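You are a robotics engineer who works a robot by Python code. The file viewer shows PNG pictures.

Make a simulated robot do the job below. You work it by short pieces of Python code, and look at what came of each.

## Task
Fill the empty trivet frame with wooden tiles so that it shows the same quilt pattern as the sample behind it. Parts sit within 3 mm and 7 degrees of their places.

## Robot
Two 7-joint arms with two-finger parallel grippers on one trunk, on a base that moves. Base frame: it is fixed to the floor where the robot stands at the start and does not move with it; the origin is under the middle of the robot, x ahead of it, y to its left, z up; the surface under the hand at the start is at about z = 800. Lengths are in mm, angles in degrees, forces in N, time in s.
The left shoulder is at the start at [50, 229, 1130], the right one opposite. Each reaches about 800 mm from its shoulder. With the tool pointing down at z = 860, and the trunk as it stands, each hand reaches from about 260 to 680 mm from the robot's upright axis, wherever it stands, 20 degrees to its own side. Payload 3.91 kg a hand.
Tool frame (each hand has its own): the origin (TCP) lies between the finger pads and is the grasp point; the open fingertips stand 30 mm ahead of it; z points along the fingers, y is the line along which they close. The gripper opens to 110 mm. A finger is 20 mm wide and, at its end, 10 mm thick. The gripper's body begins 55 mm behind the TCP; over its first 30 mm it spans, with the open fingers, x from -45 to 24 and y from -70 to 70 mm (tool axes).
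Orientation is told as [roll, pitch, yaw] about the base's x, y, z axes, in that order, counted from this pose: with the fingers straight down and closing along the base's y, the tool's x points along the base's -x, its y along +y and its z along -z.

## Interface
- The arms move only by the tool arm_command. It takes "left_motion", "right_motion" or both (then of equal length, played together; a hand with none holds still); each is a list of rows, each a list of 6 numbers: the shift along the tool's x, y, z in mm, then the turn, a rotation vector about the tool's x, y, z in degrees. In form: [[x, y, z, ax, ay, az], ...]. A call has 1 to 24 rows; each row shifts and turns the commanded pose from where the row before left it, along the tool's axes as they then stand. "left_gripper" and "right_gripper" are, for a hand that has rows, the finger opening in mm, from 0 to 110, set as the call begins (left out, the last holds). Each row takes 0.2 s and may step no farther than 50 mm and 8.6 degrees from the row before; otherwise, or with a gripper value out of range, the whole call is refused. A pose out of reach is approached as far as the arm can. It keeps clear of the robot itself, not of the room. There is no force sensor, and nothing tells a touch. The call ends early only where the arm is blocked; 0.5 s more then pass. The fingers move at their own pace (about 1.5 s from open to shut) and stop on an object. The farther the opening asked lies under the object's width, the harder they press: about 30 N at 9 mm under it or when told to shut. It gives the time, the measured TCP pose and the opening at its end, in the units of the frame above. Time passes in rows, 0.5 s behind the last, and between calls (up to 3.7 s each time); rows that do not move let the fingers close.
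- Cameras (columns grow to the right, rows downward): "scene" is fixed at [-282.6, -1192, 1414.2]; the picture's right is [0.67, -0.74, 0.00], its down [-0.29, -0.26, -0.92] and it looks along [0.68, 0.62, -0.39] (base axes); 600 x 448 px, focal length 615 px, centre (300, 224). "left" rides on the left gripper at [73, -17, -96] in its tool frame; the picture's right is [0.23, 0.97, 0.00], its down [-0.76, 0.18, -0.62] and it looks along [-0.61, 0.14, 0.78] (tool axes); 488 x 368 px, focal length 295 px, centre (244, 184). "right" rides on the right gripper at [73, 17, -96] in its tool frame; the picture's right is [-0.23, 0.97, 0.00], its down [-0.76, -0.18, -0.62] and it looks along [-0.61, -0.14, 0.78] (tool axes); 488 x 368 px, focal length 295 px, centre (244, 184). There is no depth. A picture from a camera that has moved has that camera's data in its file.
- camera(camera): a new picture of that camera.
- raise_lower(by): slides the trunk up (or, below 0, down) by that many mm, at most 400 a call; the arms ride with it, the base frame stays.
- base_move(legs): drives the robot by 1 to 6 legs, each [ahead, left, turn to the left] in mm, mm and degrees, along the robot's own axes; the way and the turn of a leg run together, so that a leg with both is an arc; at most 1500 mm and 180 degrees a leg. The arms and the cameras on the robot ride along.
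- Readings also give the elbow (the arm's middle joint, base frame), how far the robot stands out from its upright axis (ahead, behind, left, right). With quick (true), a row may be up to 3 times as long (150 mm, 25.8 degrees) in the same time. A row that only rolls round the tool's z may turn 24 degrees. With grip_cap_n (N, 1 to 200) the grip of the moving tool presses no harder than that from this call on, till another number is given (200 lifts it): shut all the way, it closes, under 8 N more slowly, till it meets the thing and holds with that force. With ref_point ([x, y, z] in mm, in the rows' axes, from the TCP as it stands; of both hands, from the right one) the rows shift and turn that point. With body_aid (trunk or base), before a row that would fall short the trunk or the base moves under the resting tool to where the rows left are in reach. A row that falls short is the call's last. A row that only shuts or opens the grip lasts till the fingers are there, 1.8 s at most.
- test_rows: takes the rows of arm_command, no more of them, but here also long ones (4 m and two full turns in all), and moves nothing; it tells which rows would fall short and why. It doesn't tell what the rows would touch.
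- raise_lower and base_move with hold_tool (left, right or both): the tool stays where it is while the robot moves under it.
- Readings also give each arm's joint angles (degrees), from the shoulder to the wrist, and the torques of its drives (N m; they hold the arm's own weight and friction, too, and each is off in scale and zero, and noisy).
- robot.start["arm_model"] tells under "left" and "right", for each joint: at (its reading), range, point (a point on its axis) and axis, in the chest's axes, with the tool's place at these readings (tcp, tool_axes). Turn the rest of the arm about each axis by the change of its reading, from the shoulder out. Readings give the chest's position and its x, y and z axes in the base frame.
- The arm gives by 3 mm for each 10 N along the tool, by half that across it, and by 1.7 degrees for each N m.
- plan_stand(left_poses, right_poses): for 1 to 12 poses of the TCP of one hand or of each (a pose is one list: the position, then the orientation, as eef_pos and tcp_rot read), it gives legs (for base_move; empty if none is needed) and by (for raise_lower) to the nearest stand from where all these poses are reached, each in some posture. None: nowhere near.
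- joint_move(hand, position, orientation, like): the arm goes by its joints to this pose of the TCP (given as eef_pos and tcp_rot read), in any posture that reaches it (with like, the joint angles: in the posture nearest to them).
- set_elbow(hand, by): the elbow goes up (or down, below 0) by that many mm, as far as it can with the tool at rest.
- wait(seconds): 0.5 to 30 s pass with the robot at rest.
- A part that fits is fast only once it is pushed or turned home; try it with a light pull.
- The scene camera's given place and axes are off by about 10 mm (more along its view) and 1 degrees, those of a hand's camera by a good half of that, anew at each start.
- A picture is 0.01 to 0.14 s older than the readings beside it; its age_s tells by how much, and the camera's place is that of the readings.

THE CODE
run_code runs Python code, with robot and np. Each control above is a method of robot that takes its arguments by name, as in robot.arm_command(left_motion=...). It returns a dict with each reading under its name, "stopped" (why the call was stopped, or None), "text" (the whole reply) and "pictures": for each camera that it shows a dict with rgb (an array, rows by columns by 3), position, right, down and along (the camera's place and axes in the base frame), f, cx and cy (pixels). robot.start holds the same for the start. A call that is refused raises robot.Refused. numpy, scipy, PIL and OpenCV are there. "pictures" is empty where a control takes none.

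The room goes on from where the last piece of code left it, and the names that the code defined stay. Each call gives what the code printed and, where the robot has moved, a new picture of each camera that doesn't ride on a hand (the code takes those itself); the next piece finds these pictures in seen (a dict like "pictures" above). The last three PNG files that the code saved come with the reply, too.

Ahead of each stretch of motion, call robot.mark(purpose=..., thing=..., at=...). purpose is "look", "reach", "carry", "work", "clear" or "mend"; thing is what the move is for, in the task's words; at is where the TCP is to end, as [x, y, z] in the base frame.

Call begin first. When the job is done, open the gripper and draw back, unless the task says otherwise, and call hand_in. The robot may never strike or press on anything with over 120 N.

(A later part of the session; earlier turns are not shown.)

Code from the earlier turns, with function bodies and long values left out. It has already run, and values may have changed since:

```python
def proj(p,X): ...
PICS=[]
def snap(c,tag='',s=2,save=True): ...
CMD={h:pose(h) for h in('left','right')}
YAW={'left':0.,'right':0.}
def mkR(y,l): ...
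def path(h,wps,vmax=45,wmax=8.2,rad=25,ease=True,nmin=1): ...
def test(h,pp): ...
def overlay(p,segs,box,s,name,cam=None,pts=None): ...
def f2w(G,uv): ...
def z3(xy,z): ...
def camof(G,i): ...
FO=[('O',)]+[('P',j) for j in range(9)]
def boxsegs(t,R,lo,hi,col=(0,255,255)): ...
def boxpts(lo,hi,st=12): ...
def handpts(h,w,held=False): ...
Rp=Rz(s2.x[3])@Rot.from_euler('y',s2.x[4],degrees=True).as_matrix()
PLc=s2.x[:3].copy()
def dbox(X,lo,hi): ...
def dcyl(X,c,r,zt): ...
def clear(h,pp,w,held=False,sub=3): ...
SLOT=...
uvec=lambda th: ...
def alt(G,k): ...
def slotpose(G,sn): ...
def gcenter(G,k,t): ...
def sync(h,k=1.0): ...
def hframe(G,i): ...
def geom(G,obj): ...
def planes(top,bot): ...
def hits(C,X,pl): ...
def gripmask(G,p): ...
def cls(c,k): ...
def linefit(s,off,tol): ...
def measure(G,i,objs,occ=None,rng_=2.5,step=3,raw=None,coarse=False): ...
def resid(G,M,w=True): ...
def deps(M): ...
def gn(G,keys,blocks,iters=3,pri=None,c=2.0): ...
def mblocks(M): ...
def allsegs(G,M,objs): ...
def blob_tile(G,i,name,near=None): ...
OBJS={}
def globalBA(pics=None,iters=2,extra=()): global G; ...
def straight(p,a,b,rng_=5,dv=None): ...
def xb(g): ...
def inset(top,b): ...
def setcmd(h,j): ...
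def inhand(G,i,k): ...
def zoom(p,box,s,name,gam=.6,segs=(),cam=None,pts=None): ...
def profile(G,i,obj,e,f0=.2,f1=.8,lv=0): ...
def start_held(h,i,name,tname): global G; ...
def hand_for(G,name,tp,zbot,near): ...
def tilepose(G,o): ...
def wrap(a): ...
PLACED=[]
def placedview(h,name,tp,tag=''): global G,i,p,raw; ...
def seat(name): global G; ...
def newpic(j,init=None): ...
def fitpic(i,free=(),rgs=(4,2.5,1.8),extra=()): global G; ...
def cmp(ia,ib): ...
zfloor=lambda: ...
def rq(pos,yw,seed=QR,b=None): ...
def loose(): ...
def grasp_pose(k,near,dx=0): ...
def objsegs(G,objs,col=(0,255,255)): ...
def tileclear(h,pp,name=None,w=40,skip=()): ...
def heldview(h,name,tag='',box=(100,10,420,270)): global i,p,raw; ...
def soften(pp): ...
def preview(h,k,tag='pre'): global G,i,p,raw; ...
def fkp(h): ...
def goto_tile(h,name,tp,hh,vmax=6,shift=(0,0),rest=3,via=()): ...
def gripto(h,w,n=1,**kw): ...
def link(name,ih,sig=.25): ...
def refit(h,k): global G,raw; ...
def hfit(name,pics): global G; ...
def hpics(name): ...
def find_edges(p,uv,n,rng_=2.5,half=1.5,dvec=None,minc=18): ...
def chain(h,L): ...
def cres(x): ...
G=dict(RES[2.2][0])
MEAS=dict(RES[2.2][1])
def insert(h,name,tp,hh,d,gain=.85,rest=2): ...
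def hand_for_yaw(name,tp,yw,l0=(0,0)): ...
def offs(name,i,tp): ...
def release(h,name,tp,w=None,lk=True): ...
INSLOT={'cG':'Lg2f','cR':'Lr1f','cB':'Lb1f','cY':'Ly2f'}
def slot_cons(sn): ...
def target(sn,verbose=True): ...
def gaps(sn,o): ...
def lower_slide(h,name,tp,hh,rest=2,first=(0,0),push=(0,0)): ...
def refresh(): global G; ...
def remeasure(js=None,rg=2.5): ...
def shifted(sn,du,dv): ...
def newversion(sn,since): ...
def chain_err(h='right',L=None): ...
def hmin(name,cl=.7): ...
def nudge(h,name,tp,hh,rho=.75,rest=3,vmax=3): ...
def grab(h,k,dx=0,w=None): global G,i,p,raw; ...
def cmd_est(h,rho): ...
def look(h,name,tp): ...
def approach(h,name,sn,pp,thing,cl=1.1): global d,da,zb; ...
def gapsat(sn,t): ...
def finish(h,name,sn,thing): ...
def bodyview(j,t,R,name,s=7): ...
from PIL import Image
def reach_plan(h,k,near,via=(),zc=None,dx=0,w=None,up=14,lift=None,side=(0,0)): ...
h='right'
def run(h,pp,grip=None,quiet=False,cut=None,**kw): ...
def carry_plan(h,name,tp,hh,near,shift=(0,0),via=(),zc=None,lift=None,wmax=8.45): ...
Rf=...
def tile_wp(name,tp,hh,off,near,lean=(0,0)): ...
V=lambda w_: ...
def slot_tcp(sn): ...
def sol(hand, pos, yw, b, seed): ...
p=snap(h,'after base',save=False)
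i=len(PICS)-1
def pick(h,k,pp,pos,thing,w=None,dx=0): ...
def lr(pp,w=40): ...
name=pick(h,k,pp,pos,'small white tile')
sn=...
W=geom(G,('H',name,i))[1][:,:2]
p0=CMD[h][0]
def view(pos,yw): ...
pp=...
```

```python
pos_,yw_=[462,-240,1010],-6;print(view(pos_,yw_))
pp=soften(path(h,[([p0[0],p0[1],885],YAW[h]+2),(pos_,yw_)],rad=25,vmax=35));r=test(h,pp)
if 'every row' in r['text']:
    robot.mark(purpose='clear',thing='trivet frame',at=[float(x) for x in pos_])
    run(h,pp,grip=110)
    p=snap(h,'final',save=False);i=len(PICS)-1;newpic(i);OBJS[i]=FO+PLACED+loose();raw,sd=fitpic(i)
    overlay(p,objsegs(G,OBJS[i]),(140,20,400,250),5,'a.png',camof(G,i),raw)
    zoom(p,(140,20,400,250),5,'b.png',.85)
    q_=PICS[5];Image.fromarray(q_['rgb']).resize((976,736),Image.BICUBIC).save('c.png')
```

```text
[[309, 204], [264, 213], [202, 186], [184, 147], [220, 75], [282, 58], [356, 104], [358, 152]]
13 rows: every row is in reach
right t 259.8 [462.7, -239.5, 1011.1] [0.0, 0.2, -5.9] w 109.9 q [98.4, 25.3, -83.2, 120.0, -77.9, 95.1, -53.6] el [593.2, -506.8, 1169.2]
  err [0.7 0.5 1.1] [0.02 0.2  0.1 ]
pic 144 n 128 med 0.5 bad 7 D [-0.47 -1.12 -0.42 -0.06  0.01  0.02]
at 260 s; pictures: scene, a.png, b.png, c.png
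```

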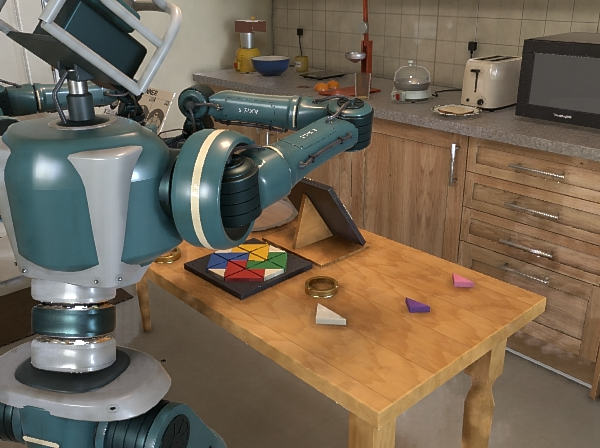

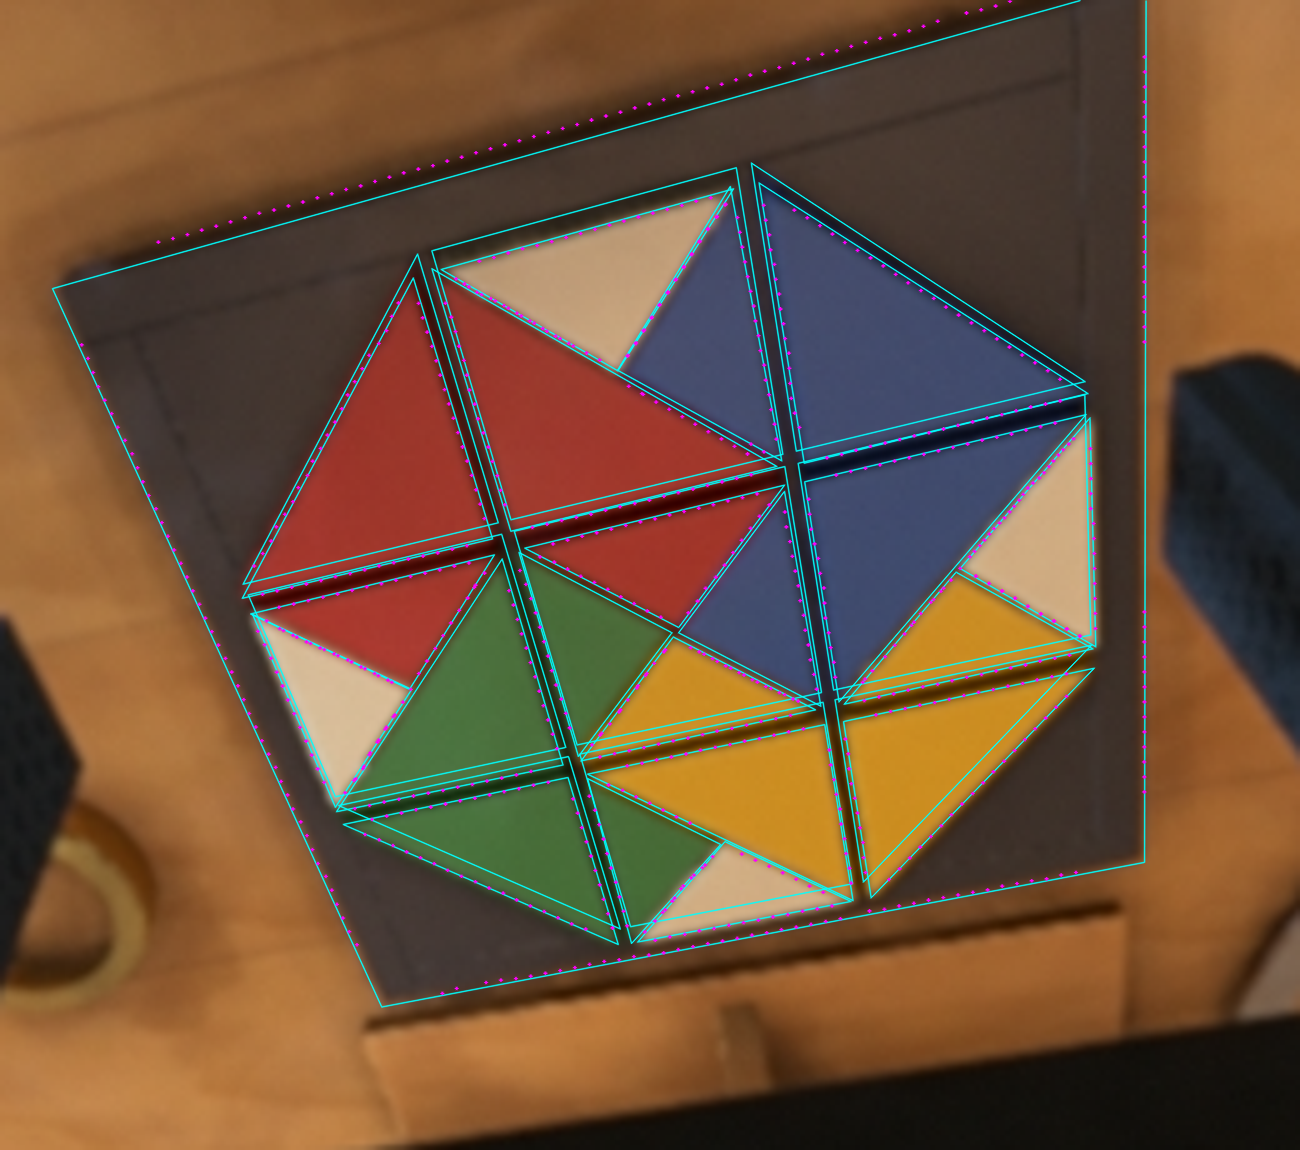

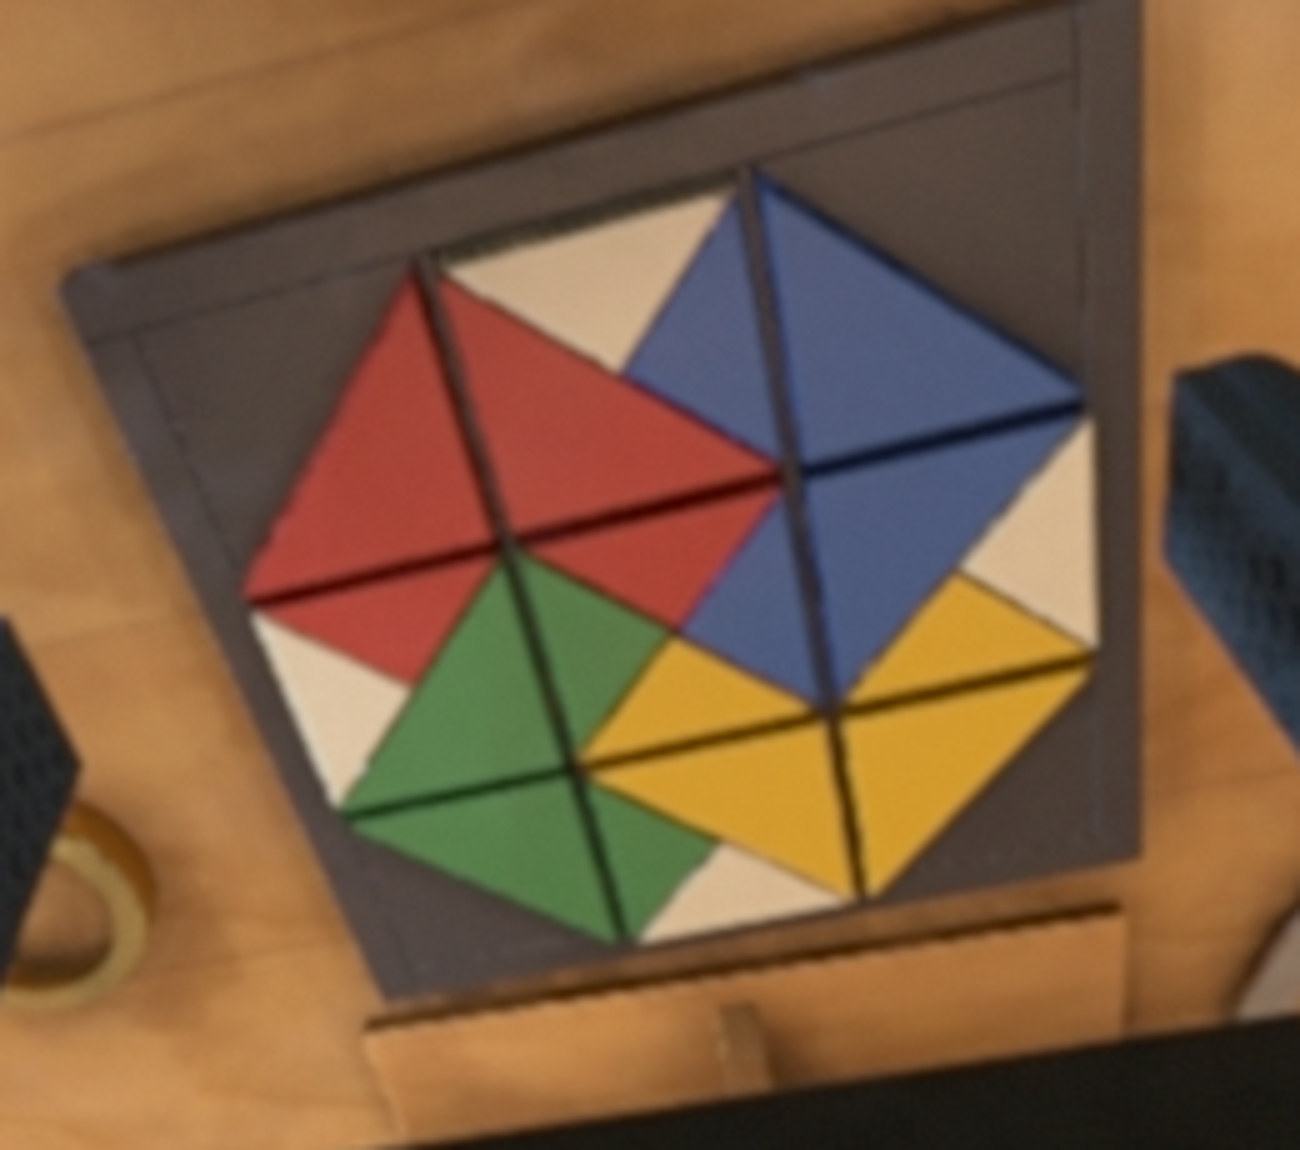

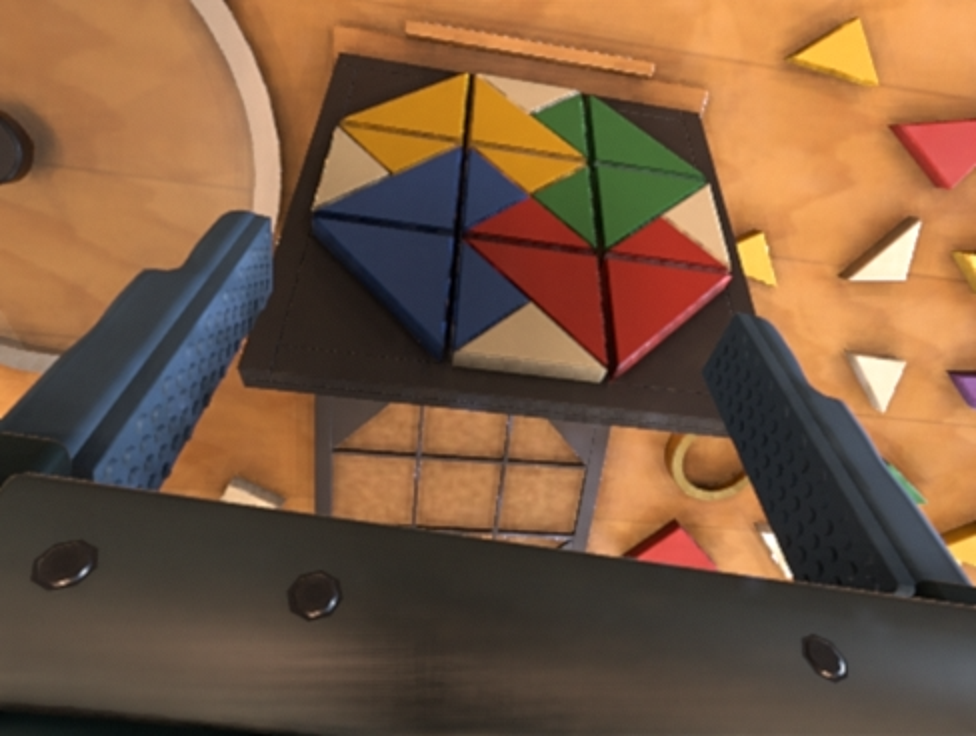

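```python
print(len(INSLOT),sorted(set(SLOT)-set(INSLOT)))
remeasure([i],rg=2.0);refresh()
for s_,k_ in INSLOT.items():
    t=G['T'+k_];s0=slotpose(G,s_);a=alt(G,k_);dc=t[:2]+uvec(t[2])*a/3-s0[:2]-uvec(s0[2])*a/3
    n=[m for m in MEAS[i] if m[1]==('T',k_,1)];rr=resid(G,n,False) if n else np.array([np.nan])
    print(s_,k_,'off %.1f mm'%np.linalg.norm(dc),'%.1f deg'%wrap(t[2]-s0[2]),'edges',len(n),'max res px %.1f'%np.abs(rr).max())
a_=PICS[6]['rgb'];b_=robot.camera(camera='scene')['pictures']['scene']['rgb']
box=(140,165,560,370)
im=Image.new('RGB',(1260,1230))
for j,x in enumerate((a_,b_)): im.paste(Image.fromarray(x).crop(box).resize((1260,615),Image.LANCZOS),(0,615*j))
im.save('s.png')
# straightened views of sample and result, both with +x up
import cv2
def warp(cam_pic,j,P3):
    uv=proj(camof(G,j),P3.reshape(-1,3)) if 'proj' in globals() else None
    uv=np.asarray(uv)[:,:2].reshape(P3.shape[:2]+(2,)).astype(np.float32);return cv2.remap(cam_pic['rgb'],uv[...,0],uv[...,1],cv2.INTER_CUBIC)
g_=np.linspace(110,-110,550);U,Vv=np.meshgrid(g_,g_,indexing='ij')
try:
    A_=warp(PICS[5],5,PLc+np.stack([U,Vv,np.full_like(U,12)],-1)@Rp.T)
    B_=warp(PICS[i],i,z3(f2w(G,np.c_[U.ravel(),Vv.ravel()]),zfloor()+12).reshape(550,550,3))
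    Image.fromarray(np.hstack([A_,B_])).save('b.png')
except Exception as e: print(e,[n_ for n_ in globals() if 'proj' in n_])
```

```text
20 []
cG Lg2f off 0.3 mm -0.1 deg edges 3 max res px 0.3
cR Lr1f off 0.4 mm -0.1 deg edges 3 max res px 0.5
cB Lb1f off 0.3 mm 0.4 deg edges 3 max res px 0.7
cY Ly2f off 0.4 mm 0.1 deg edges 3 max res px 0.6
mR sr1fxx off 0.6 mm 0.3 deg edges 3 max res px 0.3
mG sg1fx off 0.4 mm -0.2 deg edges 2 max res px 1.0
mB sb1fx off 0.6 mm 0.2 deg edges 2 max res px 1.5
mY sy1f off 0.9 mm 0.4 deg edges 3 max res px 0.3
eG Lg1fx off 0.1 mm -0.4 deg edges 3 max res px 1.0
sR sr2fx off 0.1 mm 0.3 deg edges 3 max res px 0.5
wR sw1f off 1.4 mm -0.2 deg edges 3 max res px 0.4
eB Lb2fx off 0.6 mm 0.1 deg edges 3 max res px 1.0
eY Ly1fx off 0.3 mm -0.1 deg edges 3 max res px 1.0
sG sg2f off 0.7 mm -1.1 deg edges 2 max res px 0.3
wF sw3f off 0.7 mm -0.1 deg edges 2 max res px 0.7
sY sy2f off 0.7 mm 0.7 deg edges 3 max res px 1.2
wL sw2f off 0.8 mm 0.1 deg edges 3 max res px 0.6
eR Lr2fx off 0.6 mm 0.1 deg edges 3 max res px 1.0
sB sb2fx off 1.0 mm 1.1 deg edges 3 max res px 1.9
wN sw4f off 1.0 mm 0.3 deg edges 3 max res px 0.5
at 260 s; pictures: s.png, b.png
```

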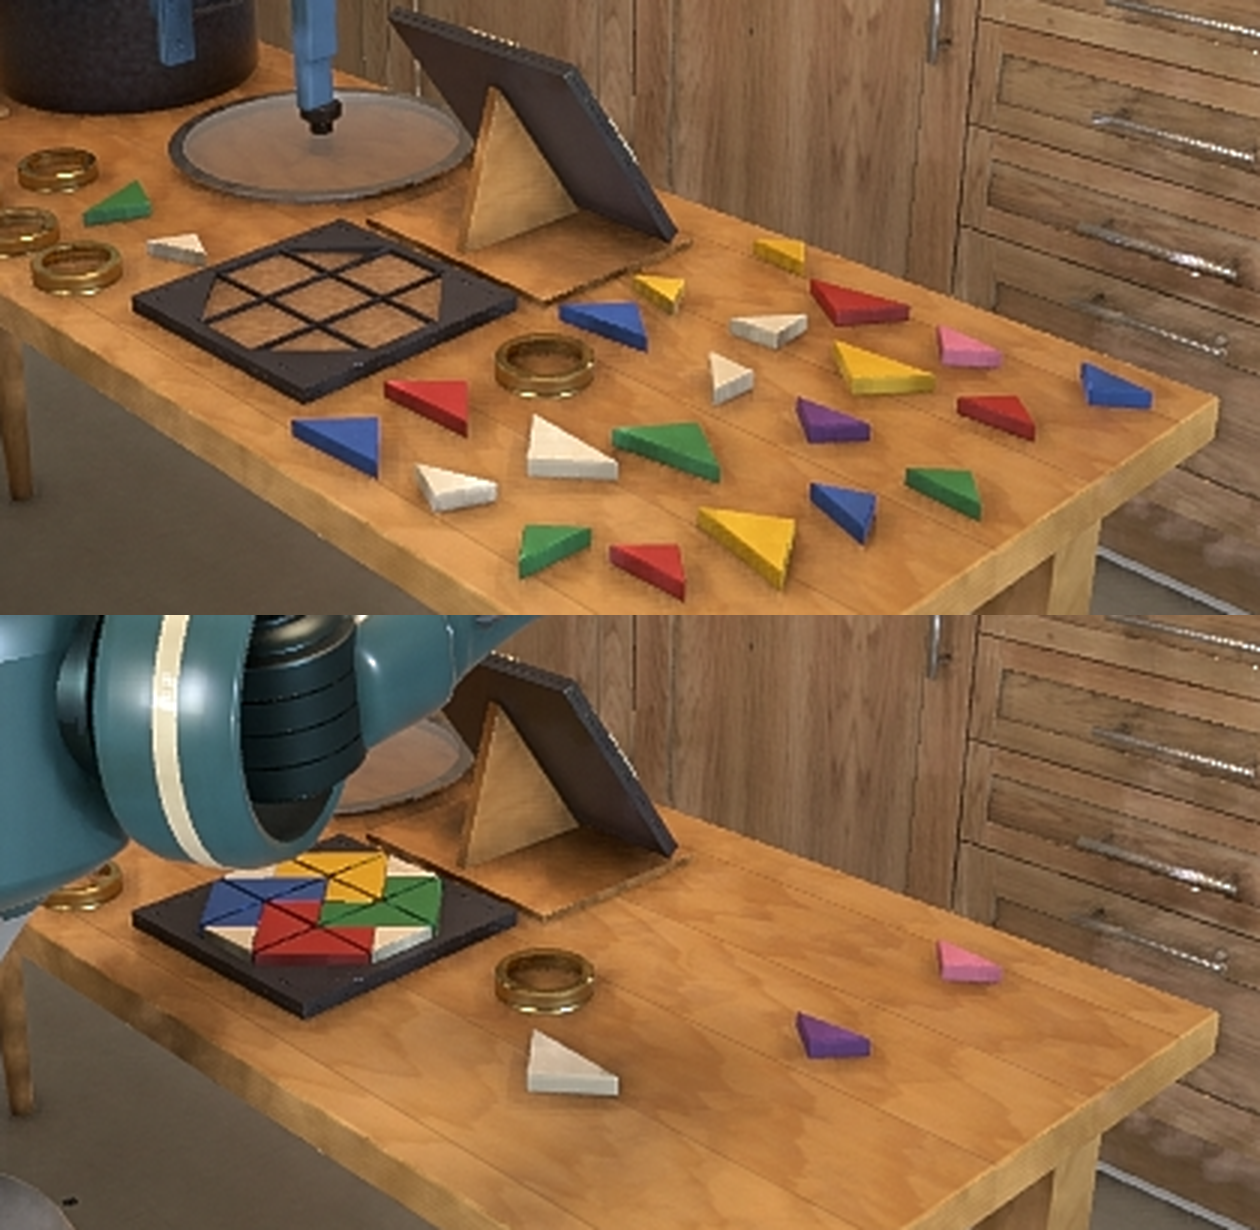

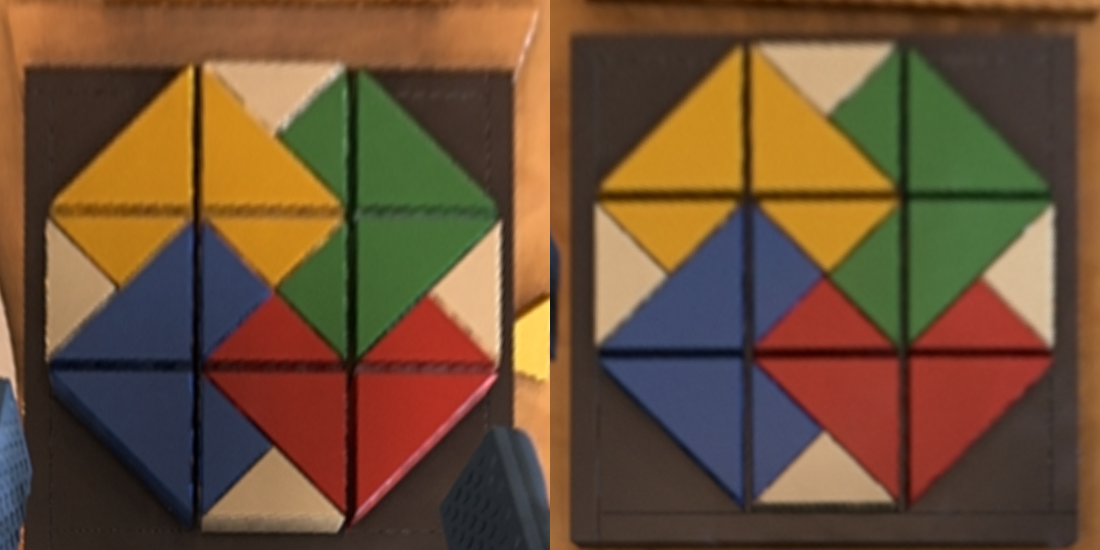

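Request:
hand_in()

```text
Handed in.
```

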